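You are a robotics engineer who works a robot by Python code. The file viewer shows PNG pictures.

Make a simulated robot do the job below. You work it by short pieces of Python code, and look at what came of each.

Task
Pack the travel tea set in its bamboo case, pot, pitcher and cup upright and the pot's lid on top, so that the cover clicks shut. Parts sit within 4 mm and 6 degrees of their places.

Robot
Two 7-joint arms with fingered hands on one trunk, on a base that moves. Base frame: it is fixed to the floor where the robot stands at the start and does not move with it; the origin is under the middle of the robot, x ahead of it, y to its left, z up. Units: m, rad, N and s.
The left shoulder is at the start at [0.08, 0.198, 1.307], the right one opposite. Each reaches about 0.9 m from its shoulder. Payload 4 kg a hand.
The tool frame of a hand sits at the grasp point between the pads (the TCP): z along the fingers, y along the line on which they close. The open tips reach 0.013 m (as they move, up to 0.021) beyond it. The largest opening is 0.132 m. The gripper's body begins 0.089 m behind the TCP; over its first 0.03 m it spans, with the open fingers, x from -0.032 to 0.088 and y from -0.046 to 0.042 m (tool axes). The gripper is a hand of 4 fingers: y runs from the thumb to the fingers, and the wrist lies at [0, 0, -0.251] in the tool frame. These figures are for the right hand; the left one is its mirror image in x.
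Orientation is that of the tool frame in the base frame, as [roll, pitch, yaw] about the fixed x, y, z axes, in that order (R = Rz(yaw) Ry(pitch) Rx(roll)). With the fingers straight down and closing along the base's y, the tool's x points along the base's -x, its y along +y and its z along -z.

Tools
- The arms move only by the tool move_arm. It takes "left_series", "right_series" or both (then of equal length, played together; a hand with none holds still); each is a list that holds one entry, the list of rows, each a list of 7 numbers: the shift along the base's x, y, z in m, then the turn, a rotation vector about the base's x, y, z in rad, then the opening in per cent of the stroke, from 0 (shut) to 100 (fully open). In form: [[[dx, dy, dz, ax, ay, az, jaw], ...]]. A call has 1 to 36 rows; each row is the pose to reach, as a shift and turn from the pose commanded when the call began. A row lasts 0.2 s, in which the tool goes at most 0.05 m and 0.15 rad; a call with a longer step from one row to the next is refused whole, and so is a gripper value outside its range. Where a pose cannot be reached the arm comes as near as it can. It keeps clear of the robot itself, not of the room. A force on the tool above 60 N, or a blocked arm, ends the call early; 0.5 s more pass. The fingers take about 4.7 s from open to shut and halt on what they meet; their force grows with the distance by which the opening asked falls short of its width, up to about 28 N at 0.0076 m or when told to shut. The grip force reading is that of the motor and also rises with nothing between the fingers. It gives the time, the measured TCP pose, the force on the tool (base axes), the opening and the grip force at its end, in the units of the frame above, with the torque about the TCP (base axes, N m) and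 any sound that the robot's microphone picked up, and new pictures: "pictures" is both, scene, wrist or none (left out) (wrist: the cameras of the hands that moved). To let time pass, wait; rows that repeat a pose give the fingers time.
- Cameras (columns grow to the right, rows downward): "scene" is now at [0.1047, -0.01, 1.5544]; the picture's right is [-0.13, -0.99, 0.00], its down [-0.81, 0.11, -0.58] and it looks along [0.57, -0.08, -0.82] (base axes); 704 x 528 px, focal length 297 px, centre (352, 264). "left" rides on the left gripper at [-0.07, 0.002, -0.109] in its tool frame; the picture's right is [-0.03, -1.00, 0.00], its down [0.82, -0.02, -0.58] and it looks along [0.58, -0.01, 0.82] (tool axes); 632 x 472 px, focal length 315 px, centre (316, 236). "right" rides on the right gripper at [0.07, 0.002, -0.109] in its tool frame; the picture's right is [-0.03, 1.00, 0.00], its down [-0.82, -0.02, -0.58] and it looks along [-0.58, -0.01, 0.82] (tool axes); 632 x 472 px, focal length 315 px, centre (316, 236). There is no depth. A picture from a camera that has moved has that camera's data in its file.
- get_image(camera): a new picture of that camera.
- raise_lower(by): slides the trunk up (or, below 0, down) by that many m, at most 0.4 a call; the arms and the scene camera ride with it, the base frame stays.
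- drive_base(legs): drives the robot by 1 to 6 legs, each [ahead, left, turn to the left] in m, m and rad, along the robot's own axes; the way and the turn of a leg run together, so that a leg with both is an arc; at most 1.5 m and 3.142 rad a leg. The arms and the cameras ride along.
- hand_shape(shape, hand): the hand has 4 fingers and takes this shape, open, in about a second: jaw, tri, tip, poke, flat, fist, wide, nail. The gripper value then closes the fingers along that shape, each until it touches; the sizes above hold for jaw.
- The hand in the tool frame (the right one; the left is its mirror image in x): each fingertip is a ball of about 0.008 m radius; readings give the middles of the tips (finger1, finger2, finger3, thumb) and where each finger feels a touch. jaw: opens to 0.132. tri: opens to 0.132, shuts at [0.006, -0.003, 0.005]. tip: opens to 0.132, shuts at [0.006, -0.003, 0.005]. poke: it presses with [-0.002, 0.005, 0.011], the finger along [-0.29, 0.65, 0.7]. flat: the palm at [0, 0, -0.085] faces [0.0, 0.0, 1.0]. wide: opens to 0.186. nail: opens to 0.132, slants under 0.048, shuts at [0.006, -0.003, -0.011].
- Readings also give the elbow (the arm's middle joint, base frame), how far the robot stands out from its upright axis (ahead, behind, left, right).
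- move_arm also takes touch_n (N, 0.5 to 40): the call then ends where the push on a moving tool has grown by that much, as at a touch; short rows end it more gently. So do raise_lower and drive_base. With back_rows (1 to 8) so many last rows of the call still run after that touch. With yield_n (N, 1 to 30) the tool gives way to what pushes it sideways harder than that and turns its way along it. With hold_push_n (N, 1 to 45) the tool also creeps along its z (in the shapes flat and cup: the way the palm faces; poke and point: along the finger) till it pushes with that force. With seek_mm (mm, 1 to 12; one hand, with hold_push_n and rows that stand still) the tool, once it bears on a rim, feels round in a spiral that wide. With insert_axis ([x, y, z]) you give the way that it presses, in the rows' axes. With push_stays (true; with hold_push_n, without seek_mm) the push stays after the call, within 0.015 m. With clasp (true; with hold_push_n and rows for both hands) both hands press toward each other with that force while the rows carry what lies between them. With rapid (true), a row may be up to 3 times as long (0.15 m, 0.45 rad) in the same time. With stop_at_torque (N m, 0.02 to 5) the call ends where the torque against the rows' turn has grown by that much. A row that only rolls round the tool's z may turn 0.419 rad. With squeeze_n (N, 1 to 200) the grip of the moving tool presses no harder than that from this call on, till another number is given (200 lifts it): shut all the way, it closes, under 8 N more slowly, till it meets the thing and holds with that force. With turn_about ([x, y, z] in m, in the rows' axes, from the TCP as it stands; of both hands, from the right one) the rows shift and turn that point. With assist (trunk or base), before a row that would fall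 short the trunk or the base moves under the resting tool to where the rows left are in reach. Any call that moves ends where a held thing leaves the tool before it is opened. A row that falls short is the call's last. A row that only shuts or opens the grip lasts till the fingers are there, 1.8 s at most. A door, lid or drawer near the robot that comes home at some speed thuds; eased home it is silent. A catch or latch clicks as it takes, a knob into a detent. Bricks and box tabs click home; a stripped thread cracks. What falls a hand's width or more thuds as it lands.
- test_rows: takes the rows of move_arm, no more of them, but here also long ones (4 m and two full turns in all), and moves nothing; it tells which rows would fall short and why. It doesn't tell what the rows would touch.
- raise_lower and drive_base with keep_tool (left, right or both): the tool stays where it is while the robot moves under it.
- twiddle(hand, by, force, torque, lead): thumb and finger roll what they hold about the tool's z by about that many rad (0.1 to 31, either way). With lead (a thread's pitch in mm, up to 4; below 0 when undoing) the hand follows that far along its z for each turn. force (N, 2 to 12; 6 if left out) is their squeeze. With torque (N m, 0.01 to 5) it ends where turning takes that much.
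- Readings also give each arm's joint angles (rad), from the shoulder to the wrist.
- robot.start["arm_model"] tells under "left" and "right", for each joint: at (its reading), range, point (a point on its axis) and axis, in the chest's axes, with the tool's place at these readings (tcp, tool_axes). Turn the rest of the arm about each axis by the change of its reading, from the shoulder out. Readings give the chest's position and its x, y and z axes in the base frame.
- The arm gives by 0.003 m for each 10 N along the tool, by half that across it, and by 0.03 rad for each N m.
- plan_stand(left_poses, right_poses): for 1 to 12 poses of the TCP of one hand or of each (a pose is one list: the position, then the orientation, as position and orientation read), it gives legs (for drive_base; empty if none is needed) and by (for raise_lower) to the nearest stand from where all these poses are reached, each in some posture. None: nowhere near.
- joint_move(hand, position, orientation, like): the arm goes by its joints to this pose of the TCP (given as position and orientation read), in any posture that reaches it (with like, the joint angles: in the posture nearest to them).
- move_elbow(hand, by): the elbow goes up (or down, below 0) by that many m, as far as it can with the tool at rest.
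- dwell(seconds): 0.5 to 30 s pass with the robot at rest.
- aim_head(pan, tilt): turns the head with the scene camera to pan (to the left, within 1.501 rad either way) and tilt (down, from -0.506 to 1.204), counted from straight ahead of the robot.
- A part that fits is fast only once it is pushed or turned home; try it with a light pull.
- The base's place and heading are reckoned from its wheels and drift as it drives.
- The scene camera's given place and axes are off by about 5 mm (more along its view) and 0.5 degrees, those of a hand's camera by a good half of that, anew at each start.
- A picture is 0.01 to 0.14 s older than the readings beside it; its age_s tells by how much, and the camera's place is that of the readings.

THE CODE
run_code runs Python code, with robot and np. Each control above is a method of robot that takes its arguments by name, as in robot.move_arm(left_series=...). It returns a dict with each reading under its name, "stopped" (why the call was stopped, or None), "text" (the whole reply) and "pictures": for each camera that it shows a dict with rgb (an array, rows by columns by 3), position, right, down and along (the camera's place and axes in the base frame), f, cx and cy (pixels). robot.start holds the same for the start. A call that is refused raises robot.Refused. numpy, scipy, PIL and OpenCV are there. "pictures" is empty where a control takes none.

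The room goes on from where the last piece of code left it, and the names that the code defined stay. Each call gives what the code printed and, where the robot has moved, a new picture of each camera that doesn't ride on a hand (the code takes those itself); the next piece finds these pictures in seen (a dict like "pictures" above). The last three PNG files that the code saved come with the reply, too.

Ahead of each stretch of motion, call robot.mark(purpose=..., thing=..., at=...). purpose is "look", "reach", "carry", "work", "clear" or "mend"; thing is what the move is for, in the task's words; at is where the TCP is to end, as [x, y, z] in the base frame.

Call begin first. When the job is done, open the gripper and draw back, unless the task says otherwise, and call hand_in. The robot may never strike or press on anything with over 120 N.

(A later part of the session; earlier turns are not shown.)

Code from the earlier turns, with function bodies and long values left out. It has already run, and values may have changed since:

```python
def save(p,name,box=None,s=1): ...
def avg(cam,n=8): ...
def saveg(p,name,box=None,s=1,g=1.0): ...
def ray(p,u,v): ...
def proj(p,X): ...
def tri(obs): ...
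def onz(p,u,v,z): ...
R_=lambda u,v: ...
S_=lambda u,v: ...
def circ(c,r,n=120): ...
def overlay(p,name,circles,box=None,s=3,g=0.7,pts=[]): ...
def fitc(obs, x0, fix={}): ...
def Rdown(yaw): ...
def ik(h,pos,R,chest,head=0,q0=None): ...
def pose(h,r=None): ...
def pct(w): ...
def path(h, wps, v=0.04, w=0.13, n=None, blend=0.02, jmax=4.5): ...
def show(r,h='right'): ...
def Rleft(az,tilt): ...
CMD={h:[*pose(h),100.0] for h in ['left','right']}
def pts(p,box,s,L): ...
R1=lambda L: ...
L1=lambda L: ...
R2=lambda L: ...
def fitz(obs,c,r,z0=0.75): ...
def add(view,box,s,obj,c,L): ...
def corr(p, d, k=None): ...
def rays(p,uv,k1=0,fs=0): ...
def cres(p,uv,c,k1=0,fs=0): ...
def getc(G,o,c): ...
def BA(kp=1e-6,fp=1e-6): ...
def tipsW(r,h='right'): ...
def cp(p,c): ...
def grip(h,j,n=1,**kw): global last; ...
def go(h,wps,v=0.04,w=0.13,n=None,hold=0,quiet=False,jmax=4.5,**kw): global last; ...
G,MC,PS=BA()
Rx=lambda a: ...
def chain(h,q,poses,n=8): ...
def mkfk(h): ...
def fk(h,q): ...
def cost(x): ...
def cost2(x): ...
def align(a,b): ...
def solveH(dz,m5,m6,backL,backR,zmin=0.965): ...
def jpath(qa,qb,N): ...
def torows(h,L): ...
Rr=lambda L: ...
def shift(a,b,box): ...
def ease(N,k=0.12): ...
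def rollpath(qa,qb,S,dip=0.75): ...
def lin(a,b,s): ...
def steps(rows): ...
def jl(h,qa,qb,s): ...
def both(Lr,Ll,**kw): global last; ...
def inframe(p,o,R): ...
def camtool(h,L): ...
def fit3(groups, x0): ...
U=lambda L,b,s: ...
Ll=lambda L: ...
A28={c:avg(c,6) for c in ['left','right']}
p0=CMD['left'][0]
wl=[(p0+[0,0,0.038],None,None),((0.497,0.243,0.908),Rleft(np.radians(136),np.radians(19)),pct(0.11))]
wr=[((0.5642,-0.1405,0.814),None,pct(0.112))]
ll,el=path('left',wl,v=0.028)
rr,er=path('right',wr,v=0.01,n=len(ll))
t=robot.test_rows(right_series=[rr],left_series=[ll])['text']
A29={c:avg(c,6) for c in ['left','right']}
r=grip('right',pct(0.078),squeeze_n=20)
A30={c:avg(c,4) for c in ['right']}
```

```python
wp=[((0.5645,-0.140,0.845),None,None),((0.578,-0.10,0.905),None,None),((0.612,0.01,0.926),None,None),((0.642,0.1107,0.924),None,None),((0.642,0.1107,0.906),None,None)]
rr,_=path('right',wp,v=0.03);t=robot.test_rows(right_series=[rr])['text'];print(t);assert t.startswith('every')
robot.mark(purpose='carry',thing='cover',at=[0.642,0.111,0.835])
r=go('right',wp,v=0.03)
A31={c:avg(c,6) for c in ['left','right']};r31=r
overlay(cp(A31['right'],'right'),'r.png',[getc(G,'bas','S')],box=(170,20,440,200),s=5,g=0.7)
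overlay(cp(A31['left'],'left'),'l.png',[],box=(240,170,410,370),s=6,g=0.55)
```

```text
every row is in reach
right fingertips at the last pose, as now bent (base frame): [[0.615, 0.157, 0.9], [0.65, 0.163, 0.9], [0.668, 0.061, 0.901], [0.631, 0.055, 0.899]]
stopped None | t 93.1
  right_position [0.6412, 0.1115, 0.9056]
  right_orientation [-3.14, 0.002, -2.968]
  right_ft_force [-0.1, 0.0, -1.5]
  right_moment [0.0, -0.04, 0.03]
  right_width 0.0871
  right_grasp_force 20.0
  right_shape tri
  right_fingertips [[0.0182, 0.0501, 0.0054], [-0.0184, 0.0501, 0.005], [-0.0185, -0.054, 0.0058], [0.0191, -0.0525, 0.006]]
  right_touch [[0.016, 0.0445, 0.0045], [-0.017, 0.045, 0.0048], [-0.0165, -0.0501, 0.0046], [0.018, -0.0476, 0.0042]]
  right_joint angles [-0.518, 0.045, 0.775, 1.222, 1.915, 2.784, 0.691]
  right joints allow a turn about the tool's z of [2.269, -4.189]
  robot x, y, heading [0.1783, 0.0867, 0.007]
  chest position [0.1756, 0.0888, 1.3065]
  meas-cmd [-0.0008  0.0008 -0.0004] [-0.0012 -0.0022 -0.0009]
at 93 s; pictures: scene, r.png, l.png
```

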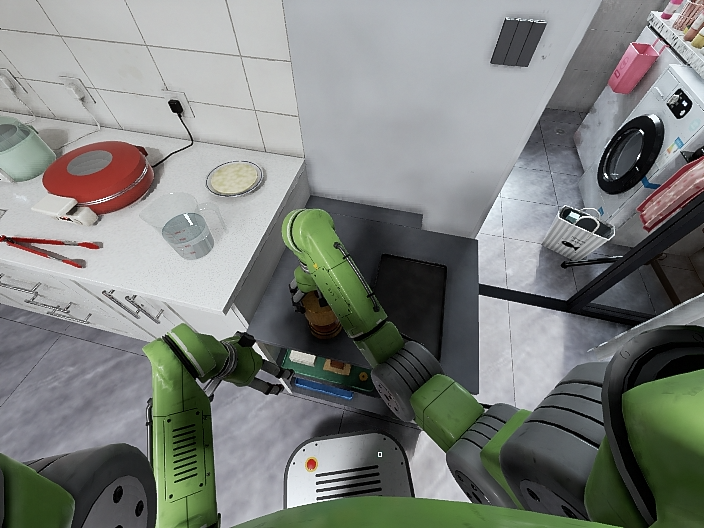

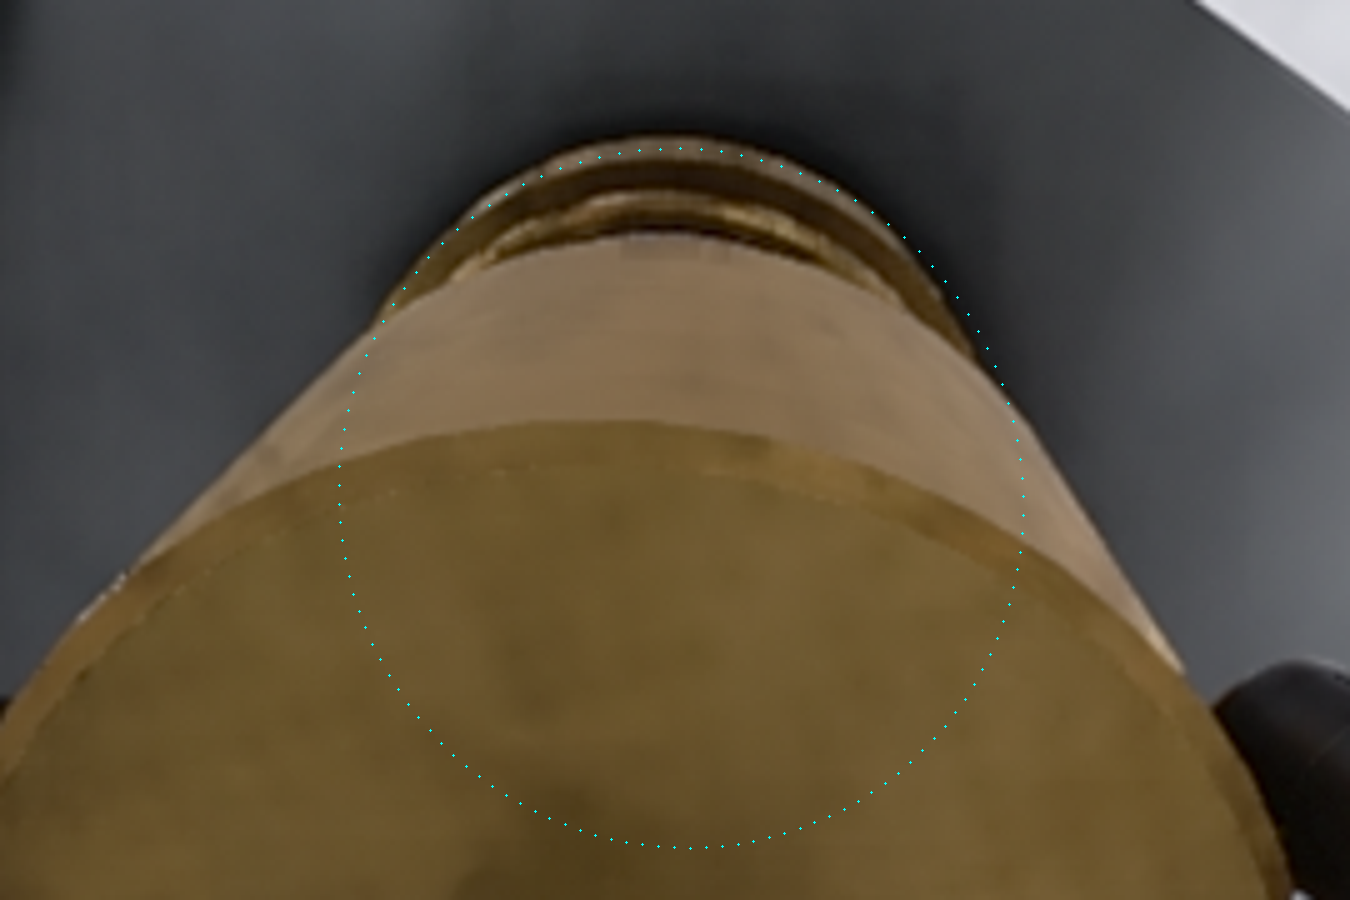

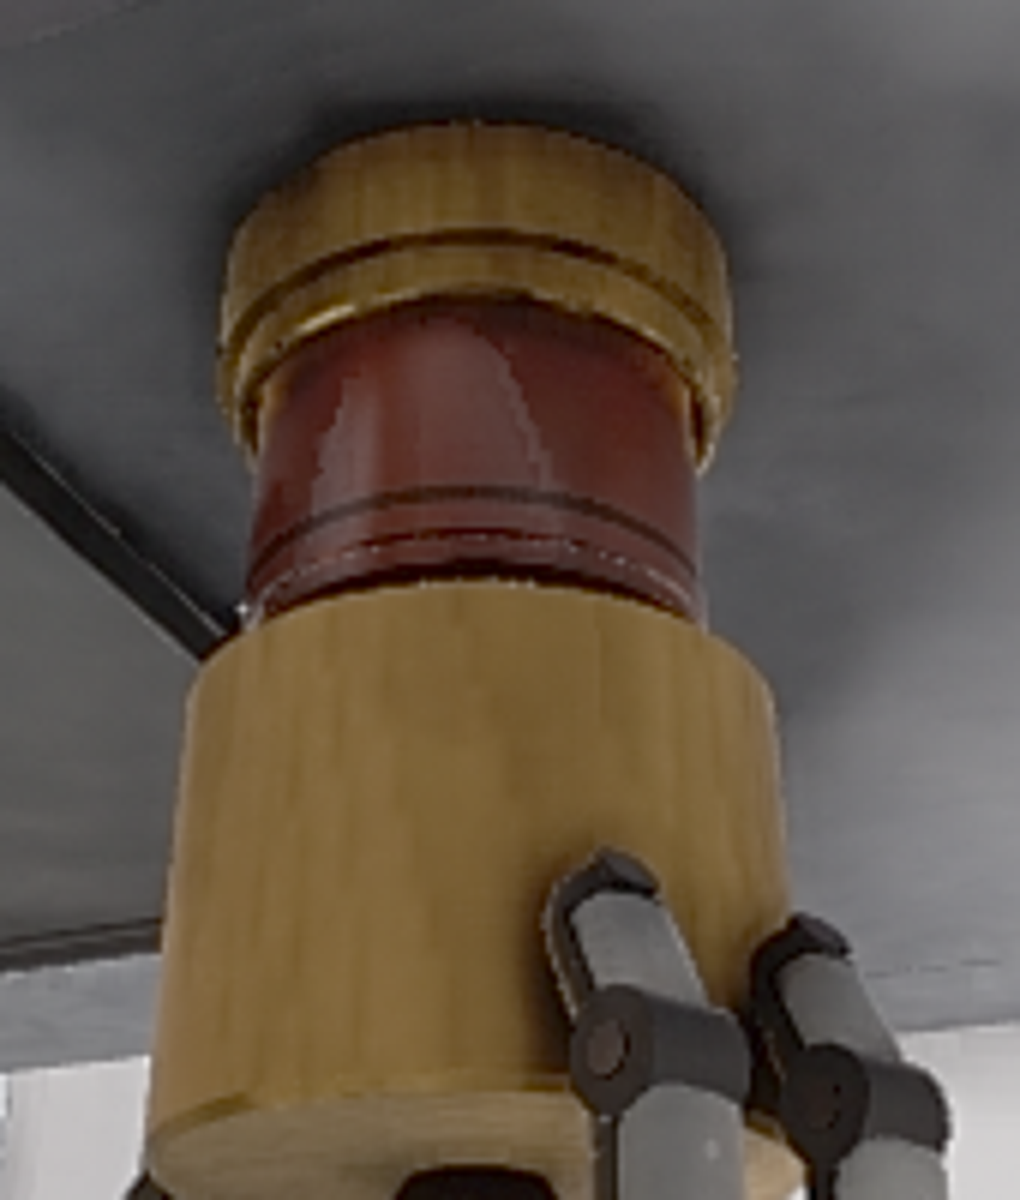

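```python
r=go('right',[((0.642,0.1105,0.8485),None,None)],v=0.008,touch_n=3)
A32={c:avg(c,8) for c in ['left','right']};r32=r
overlay(cp(A32['right'],'right'),'r.png',[],box=(200,40,420,160),s=6,g=0.7)
overlay(cp(A32['left'],'left'),'l.png',[],box=(260,180,380,290),s=10,g=0.55)
```

```text
stopped None | t 96.1
  right_position [0.6404, 0.111, 0.8486]
  right_orientation [-3.14, 0.002, -2.968]
  right_ft_force [-0.1, 0.6, -0.8]
  right_moment [0.01, -0.04, 0.0]
  right_width 0.0867
  right_grasp_force 19.8
  right_shape tri
  right_fingertips [[0.0182, 0.0501, 0.0054], [-0.0184, 0.0501, 0.005], [-0.0185, -0.054, 0.0058], [0.0191, -0.0525, 0.006]]
  right_touch [[0.0163, 0.0455, 0.0051], [-0.0169, 0.045, 0.0043], [-0.0164, -0.0495, 0.0056], [0.0171, -0.0489, 0.0038]]
  right_joint angles [-0.517, 0.065, 0.606, 1.244, 2.182, 2.466, 0.956]
  right joints allow a turn about the tool's z of [2.094, -4.189]
  robot x, y, heading [0.1783, 0.0867, 0.007]
  chest position [0.1752, 0.0892, 1.3085]
  meas-cmd [-0.0016  0.0005  0.0001] [-0.0012 -0.0022 -0.0009]
at 96 s; pictures: scene, r.png, l.png
```

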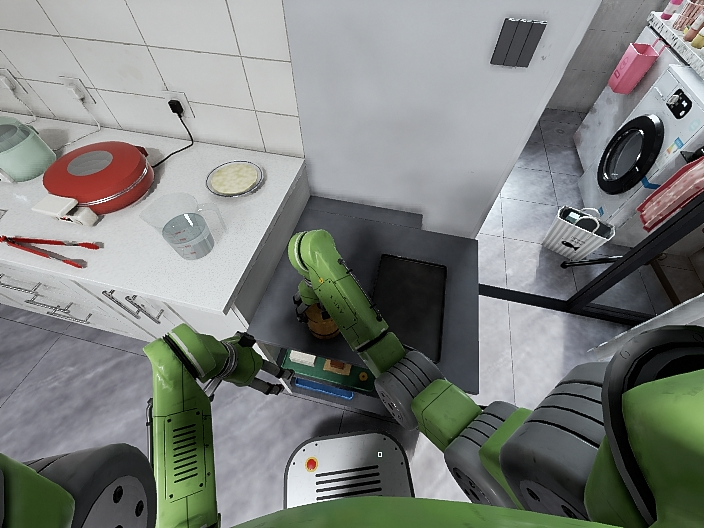

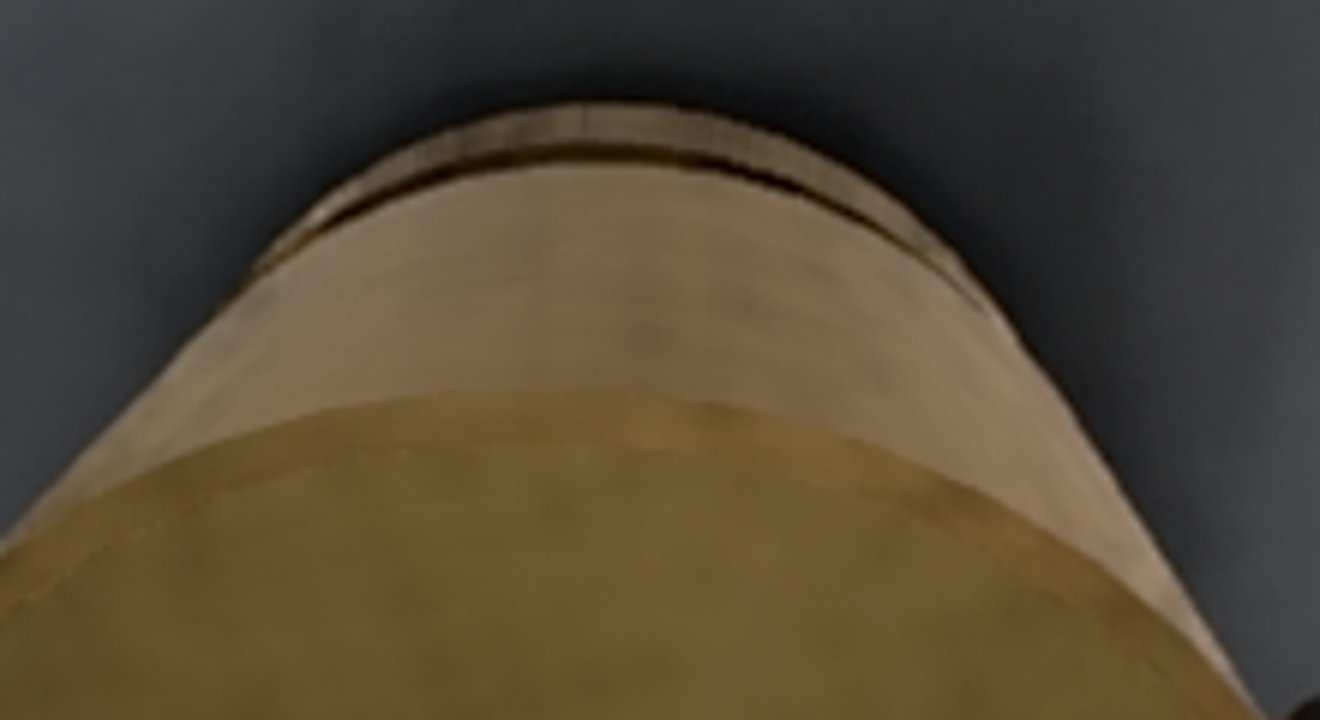

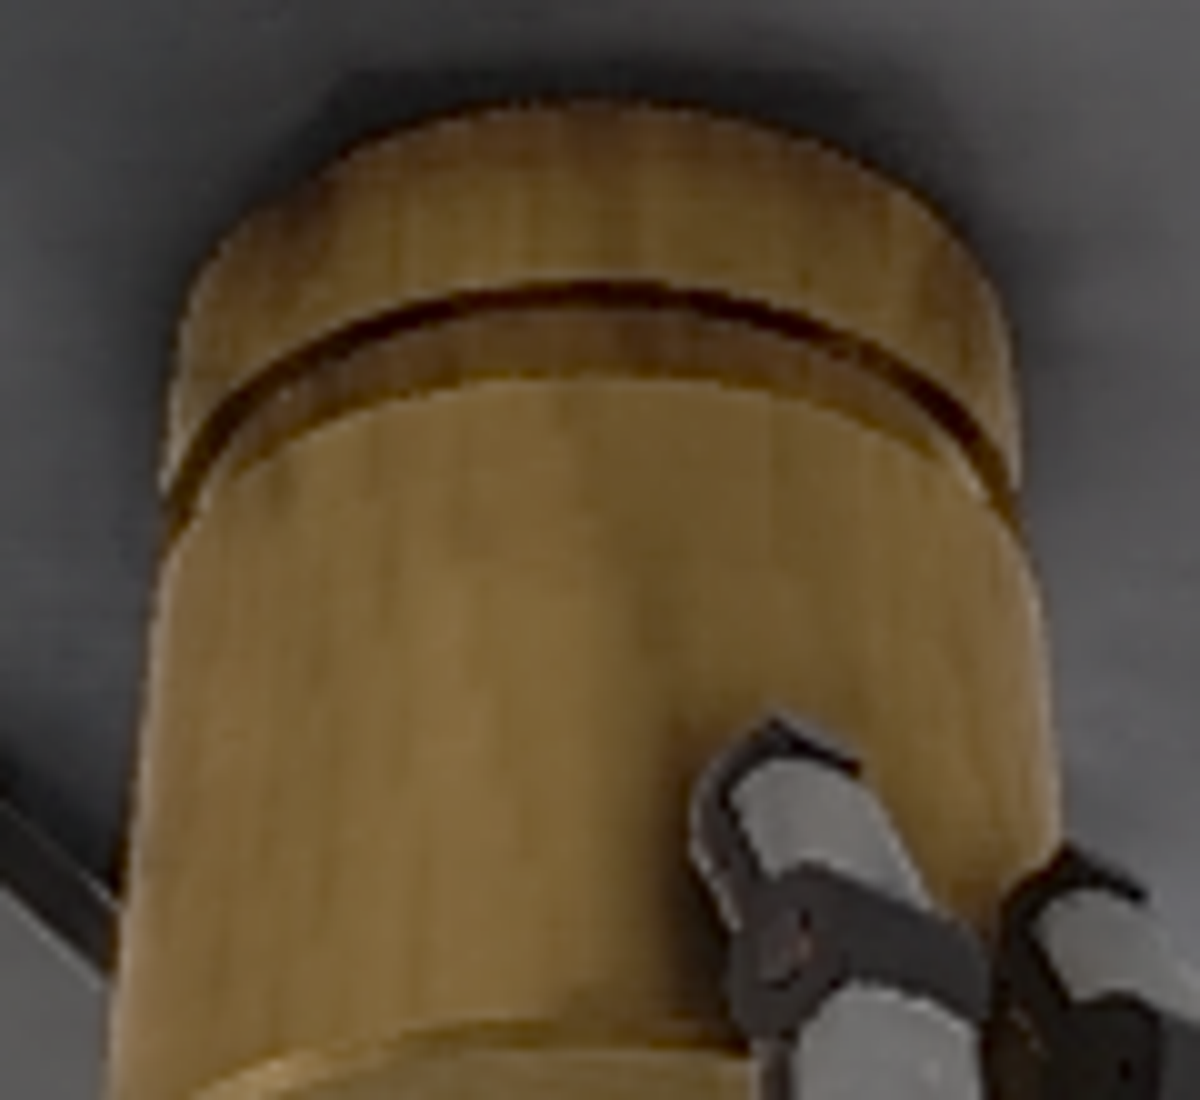

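```python
robot.mark(purpose='work',thing='cover',at=[0.641,0.11,0.834])
r=go('right',[((0.6419,0.1100,0.845),None,None),((0.6419,0.1100,0.827),None,None)],v=0.0018,touch_n=25)
print([l for l in r['text'].split('\n') if not l.startswith(('left_','right_'))])
A33={c:avg(c,8) for c in ['left','right']};r33=r
overlay(cp(A33['right'],'right'),'r.png',[],box=(130,40,470,350),s=3,g=0.7)
overlay(cp(A33['left'],'left'),'l.png',[],box=(260,180,380,290),s=10,g=0.55)
```

```text
stopped None | t 99.4
  right_position [0.6407, 0.1107, 0.8355]
  right_orientation [-3.139, 0.009, -2.969]
  right_ft_force [-1.5, -1.5, 13.2]
  right_moment [-0.08, 0.04, 0.02]
  right_width 0.0862
  right_grasp_force 20.0
  right_shape tri
  right_fingertips [[0.0179, 0.0491, 0.0055], [-0.0181, 0.0492, 0.0051], [-0.0185, -0.054, 0.0058], [0.0191, -0.0525, 0.006]]
  right_touch [[0.0164, 0.0445, 0.0053], [-0.0169, 0.0455, 0.0058], [-0.0157, -0.0496, 0.0054], [0.0171, -0.0491, 0.0039]]
  right_joint angles [-0.517, 0.079, 0.553, 1.251, 2.232, 2.395, 1.009]
  right joints allow a turn about the tool's z of [2.094, -4.189]
  robot x, y, heading [0.1783, 0.0867, 0.007]
  chest position [0.1737, 0.0886, 1.3078]
  heard snap
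  meas-cmd [-0.0012  0.0007  0.0085] [-0.001  -0.0093 -0.002 ]
['clock: 99.4', "right joints allow a turn about the tool's z of: [2.094, -4.189]", 'trunk travel left (down, up): [-0.716, 0.124]', 'robot x, y, heading: [0.1783, 0.0867, 0.007]', 'stands out: [0.519, 0.275, 0.275, 0.29]', 'chest position: [0.1737, 0.0886, 1.3078]', 'chest axes: [[1.0, 0.0025, 0.0006], [-0.0025, 1.0, -0.0002], [-0.0006, 0.0002, 1.0]]', 'head pan, tilt: [-0.134, 0.956]', 'heard: snap']
at 99 s; pictures: scene, r.png, l.png
```

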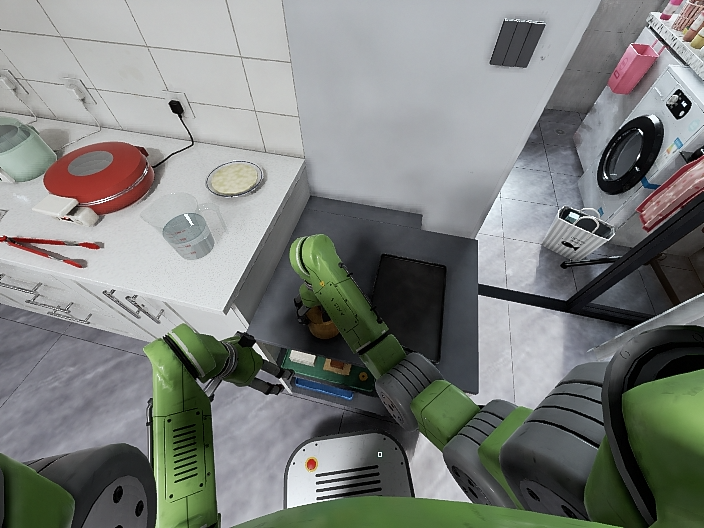

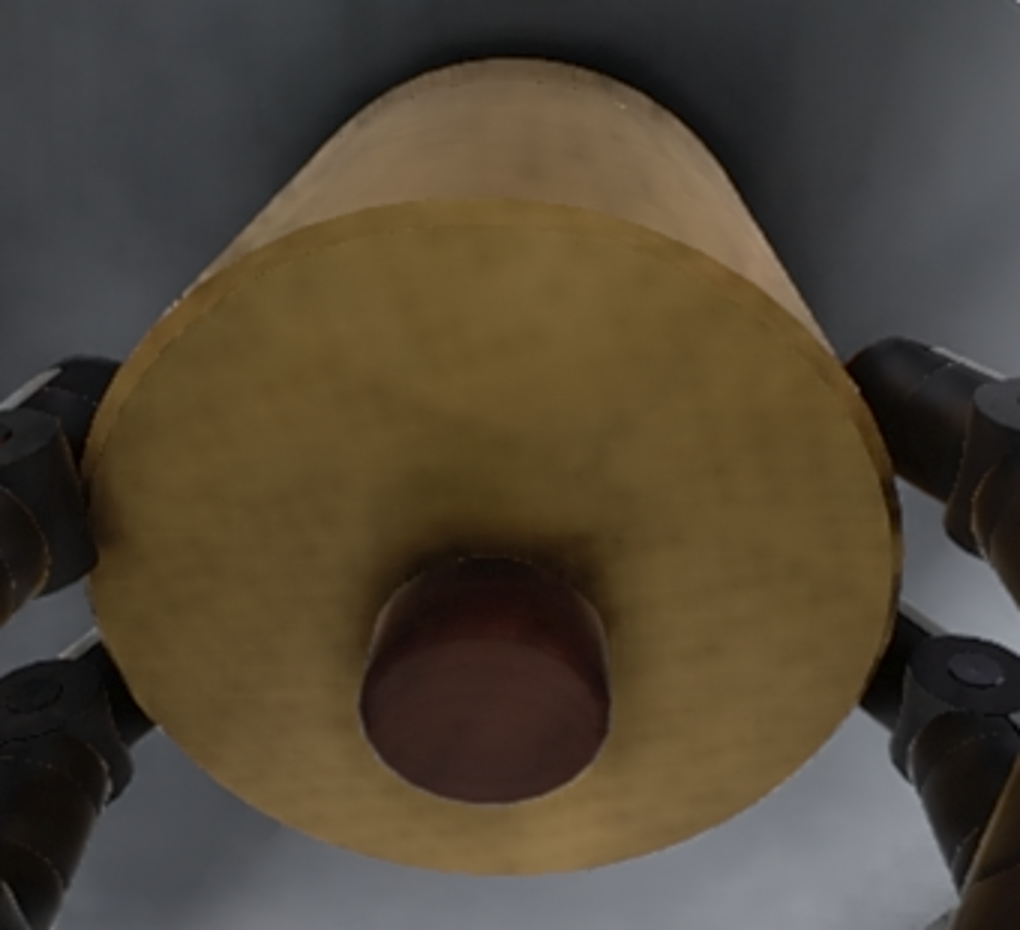

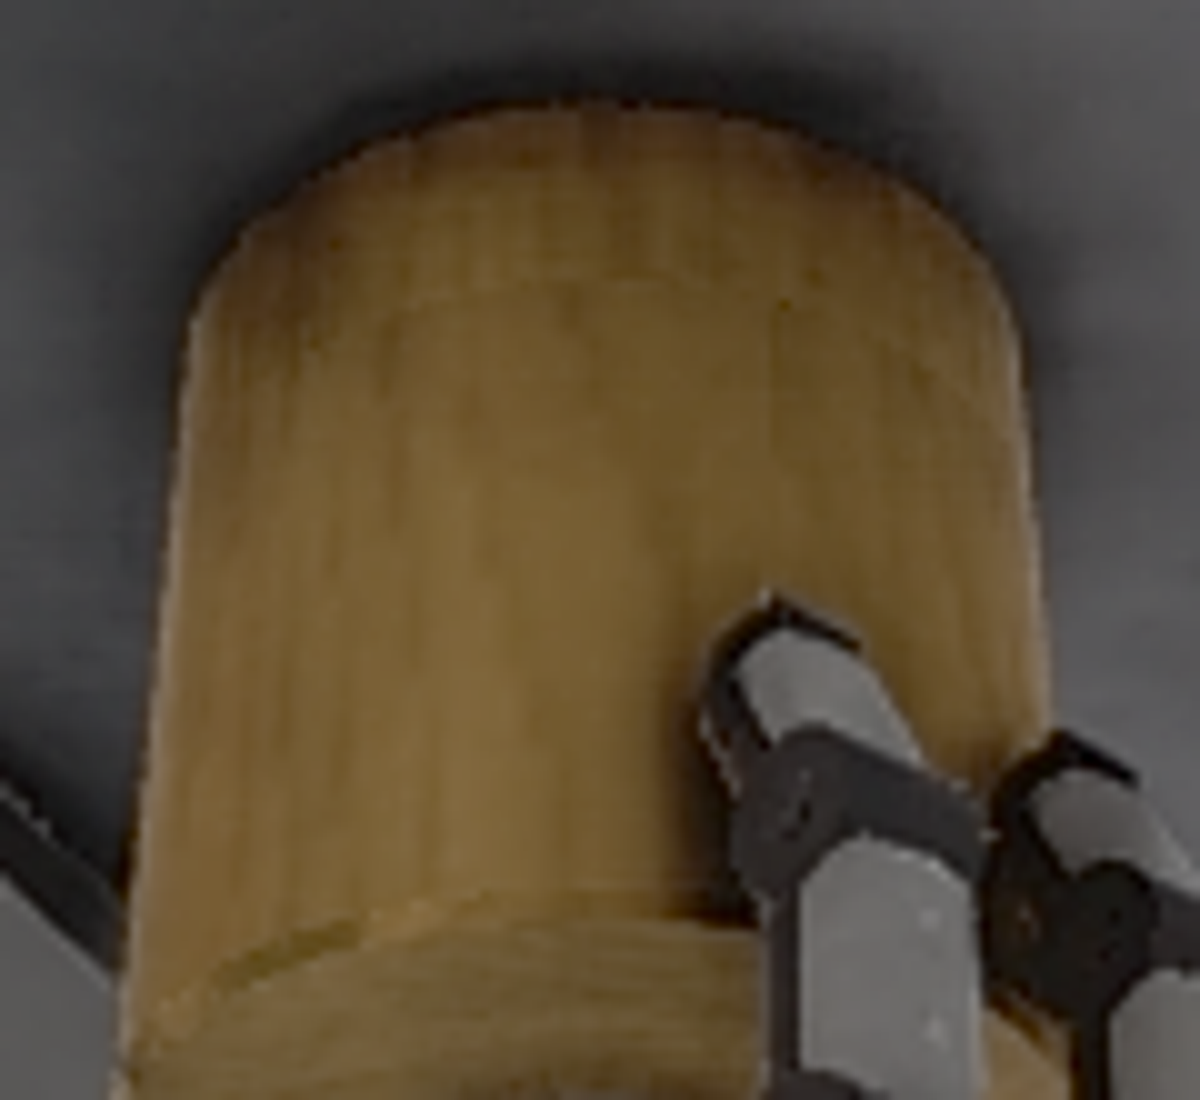

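```python
r=go('right',[((0.6419,0.1100,0.8378),None,None)],v=0.004,hold=2)
A34={c:avg(c,6) for c in ['left']};r34=r
overlay(cp(A34['left'],'left'),'l.png',[],box=(260,180,380,290),s=8,g=0.55)
```

```text
stopped None | t 101.3
  right_position [0.6402, 0.1108, 0.8357]
  right_orientation [-3.141, 0.002, -2.967]
  right_ft_force [0.3, 0.7, -6.3]
  right_mean force [0.05, -0.3, -6.28]
  right_moment [0.01, 0.0, 0.0]
  right_width 0.0862
  right_grasp_force 19.7
  right_shape tri
  right_fingertips [[0.0179, 0.0491, 0.0055], [-0.0181, 0.0492, 0.0051], [-0.0185, -0.054, 0.0058], [0.0191, -0.0525, 0.006]]
  right_touch [[0.0161, 0.0447, 0.0053], [-0.0169, 0.0458, 0.0054], [-0.0156, -0.0501, 0.0046], [0.0166, -0.0474, 0.0036]]
  right_joint angles [-0.517, 0.07, 0.565, 1.253, 2.22, 2.414, 0.995]
  right joints allow a turn about the tool's z of [2.094, -4.189]
  robot x, y, heading [0.1783, 0.0867, 0.007]
  chest position [0.1769, 0.0893, 1.3077]
  meas-cmd [-0.0017  0.0008 -0.0021] [-0.0002 -0.0021  0.0001]
at 101 s; pictures: scene, l.png
```

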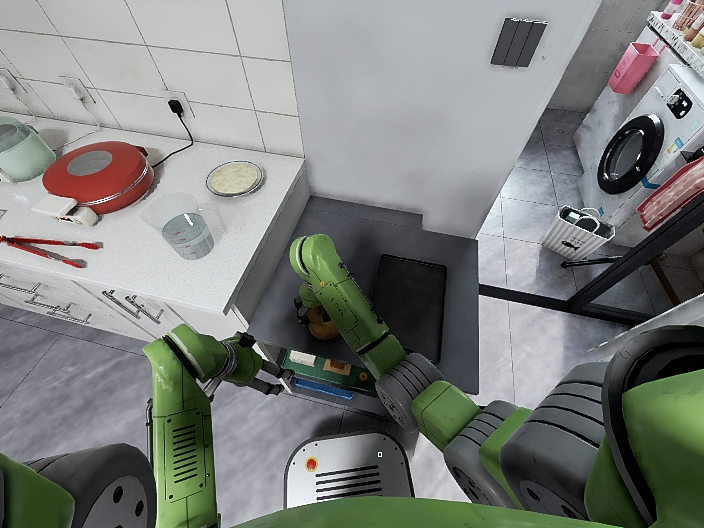

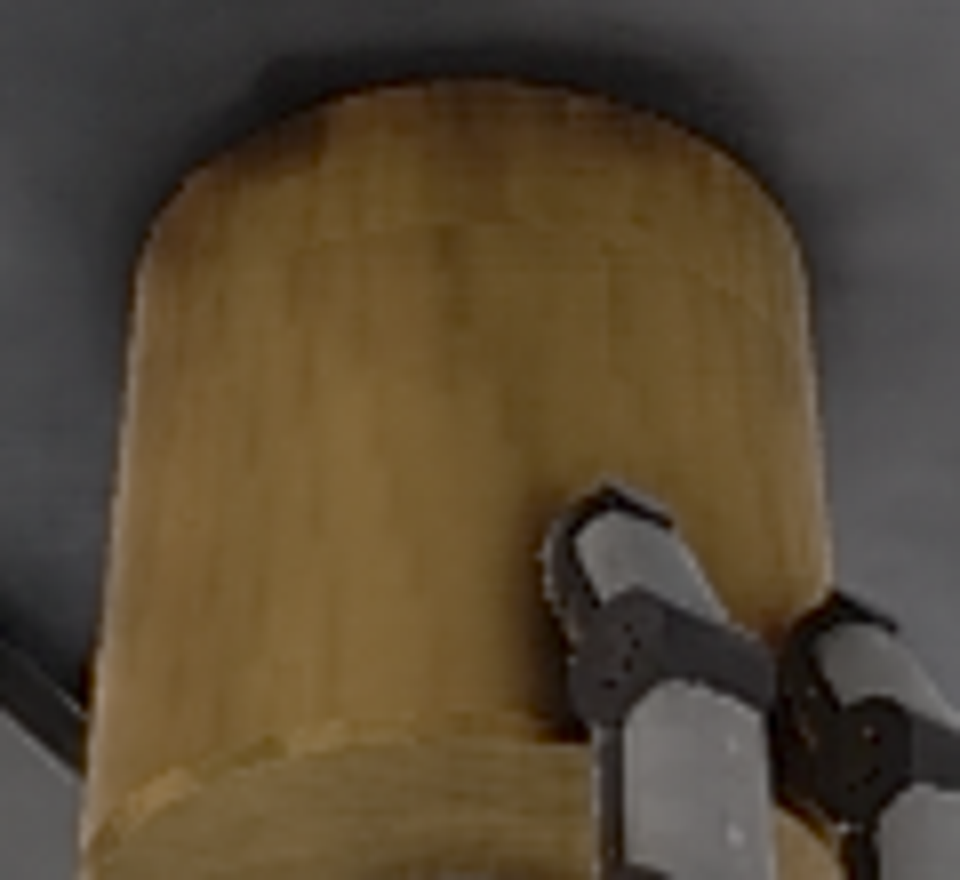

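```python
robot.mark(purpose='clear',thing='cover',at=[0.58,-0.05,0.93])
R0=CMD['right'][1];j=CMD['right'][2];q=np.array([0.6419,0.1100,0.834])
r=both([(q,R0,j),(q,R0,pct(0.113))],None)
r=go('right',[((0.641,0.109,0.905),None,pct(0.128)),((0.58,-0.05,0.93),None,100)],v=0.03)
A35={c:avg(c,6) for c in ['left','right','scene']}
overlay(cp(A35['left'],'left'),'l.png',[],box=(230,160,410,350),s=5,g=0.6)
saveg(A35['right'],'r.png',None,2,0.7)
```

```text
stopped None | t 103.0
  right_position [0.6415, 0.1115, 0.8341]
  right_orientation [-3.141, 0.002, -2.967]
  right_ft_force [-0.2, -0.6, 0.0]
  right_moment [-0.01, -0.06, 0.0]
  right_width 0.114
  right_grasp_force 0.0
  right_shape tri
  right_fingertips [[0.0179, 0.0639, 0.0062], [-0.0178, 0.0636, 0.0052], [-0.0178, -0.0645, 0.0049], [0.0192, -0.0658, 0.0049]]
  right_joint angles [-0.515, 0.073, 0.559, 1.251, 2.227, 2.403, 1.0]
  right joints allow a turn about the tool's z of [2.094, -4.189]
  robot x, y, heading [0.1783, 0.0867, 0.007]
  chest position [0.1747, 0.0879, 1.3074]
  meas-cmd [-0.0004  0.0015  0.0001] [-0.0002 -0.0021  0.0001]
stopped None | t 105.6
  right_position [0.579, -0.0509, 0.9305]
  right_orientation [3.141, 0.004, -2.967]
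  right_ft_force [-0.3, 0.2, 0.6]
  right_moment [0.0, -0.04, -0.03]
  right_width 0.1317
  right_grasp_force 0.1
  right_shape tri
  right_fingertips [[0.0178, 0.0745, 0.0046], [-0.0177, 0.0743, 0.0041], [-0.017, -0.0741, 0.0053], [0.0177, -0.0737, 0.0046]]
  right_joint angles [-0.176, -0.618, 1.349, 1.328, 1.862, 2.843, 0.297]
  right joints allow a turn about the tool's z of [2.618, -3.491]
  robot x, y, heading [0.1783, 0.0867, 0.007]
  chest position [0.1761, 0.0876, 1.308]
  meas-cmd [-0.001  -0.0009  0.0005] [ 0.0013 -0.0038  0.0001]
at 106 s; pictures: scene, l.png, r.png
```

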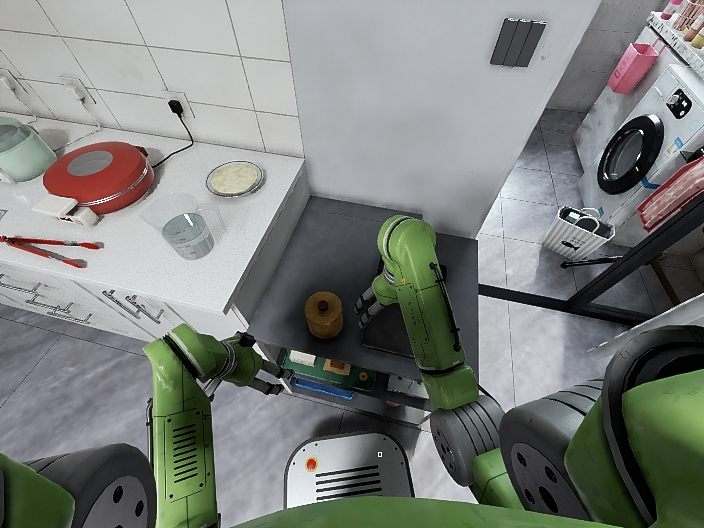

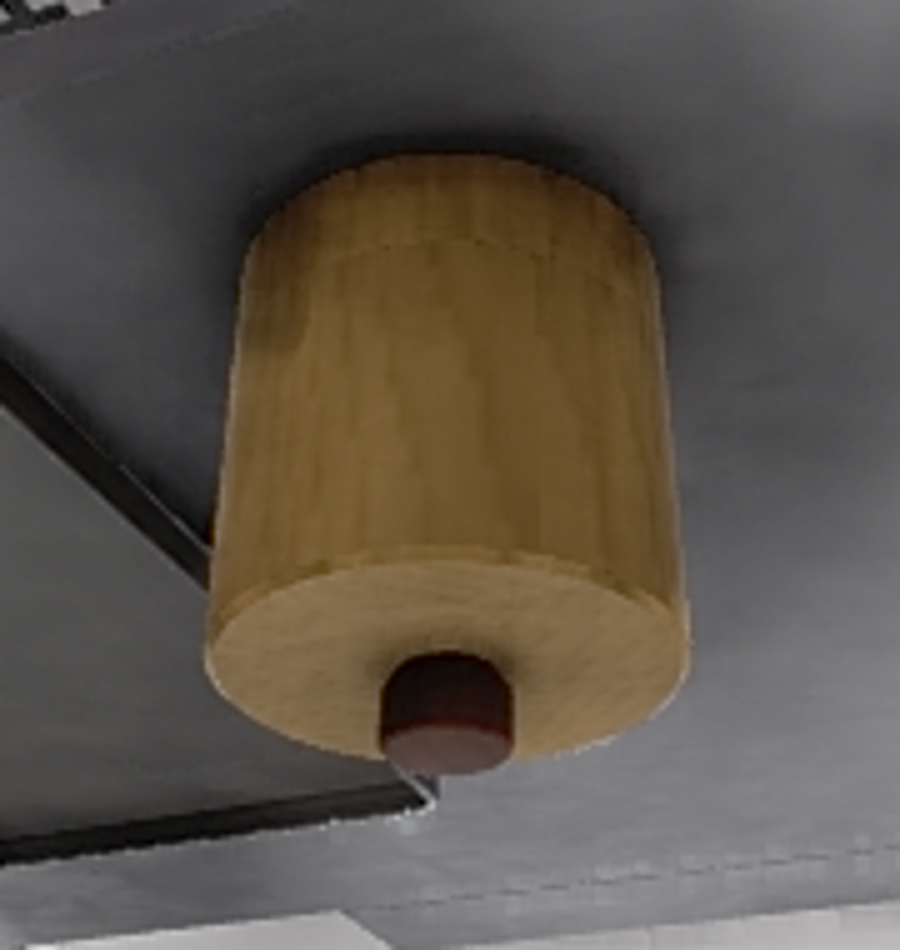

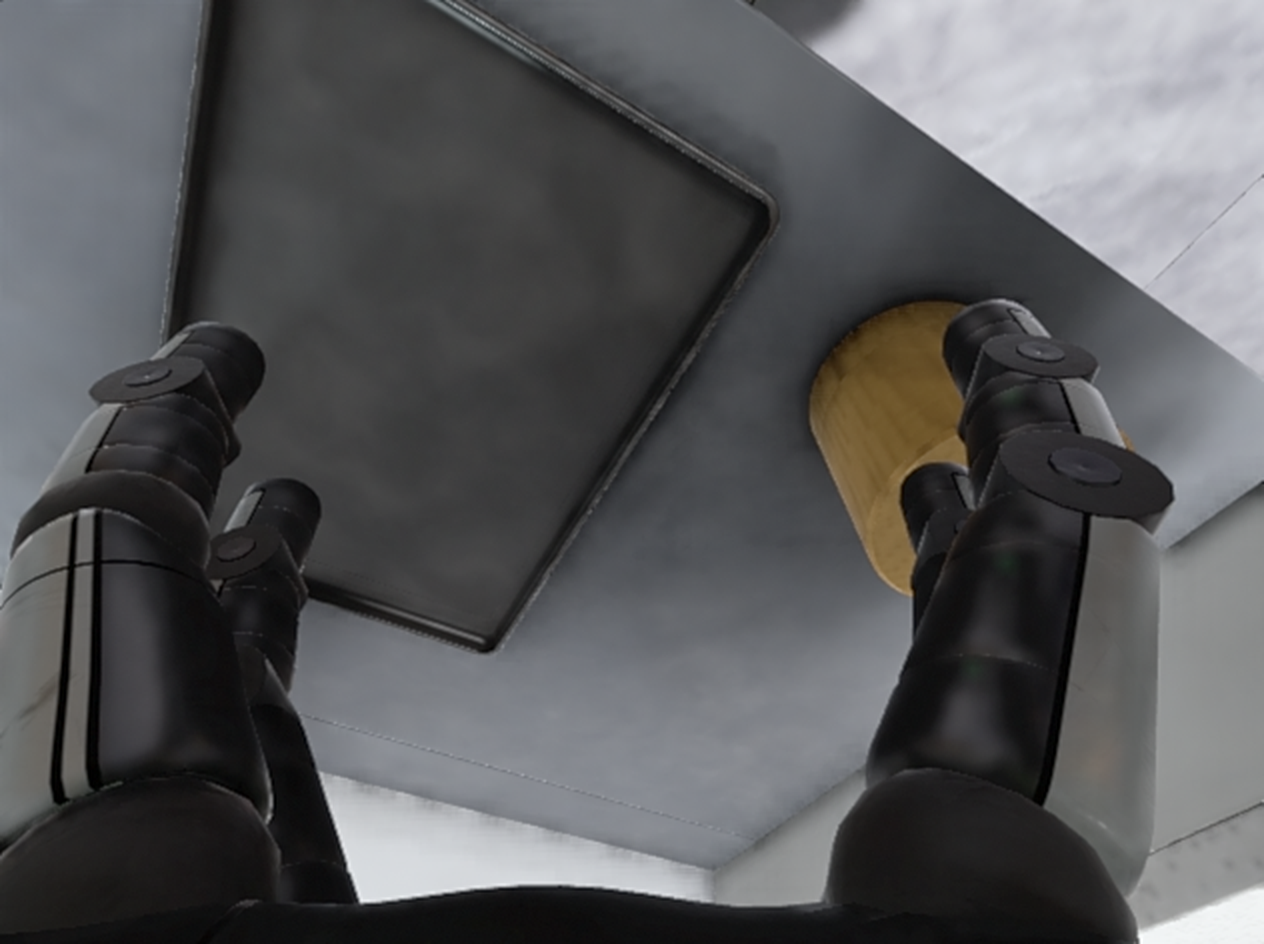

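Request:
hand_in()

```text
Handed in.
```

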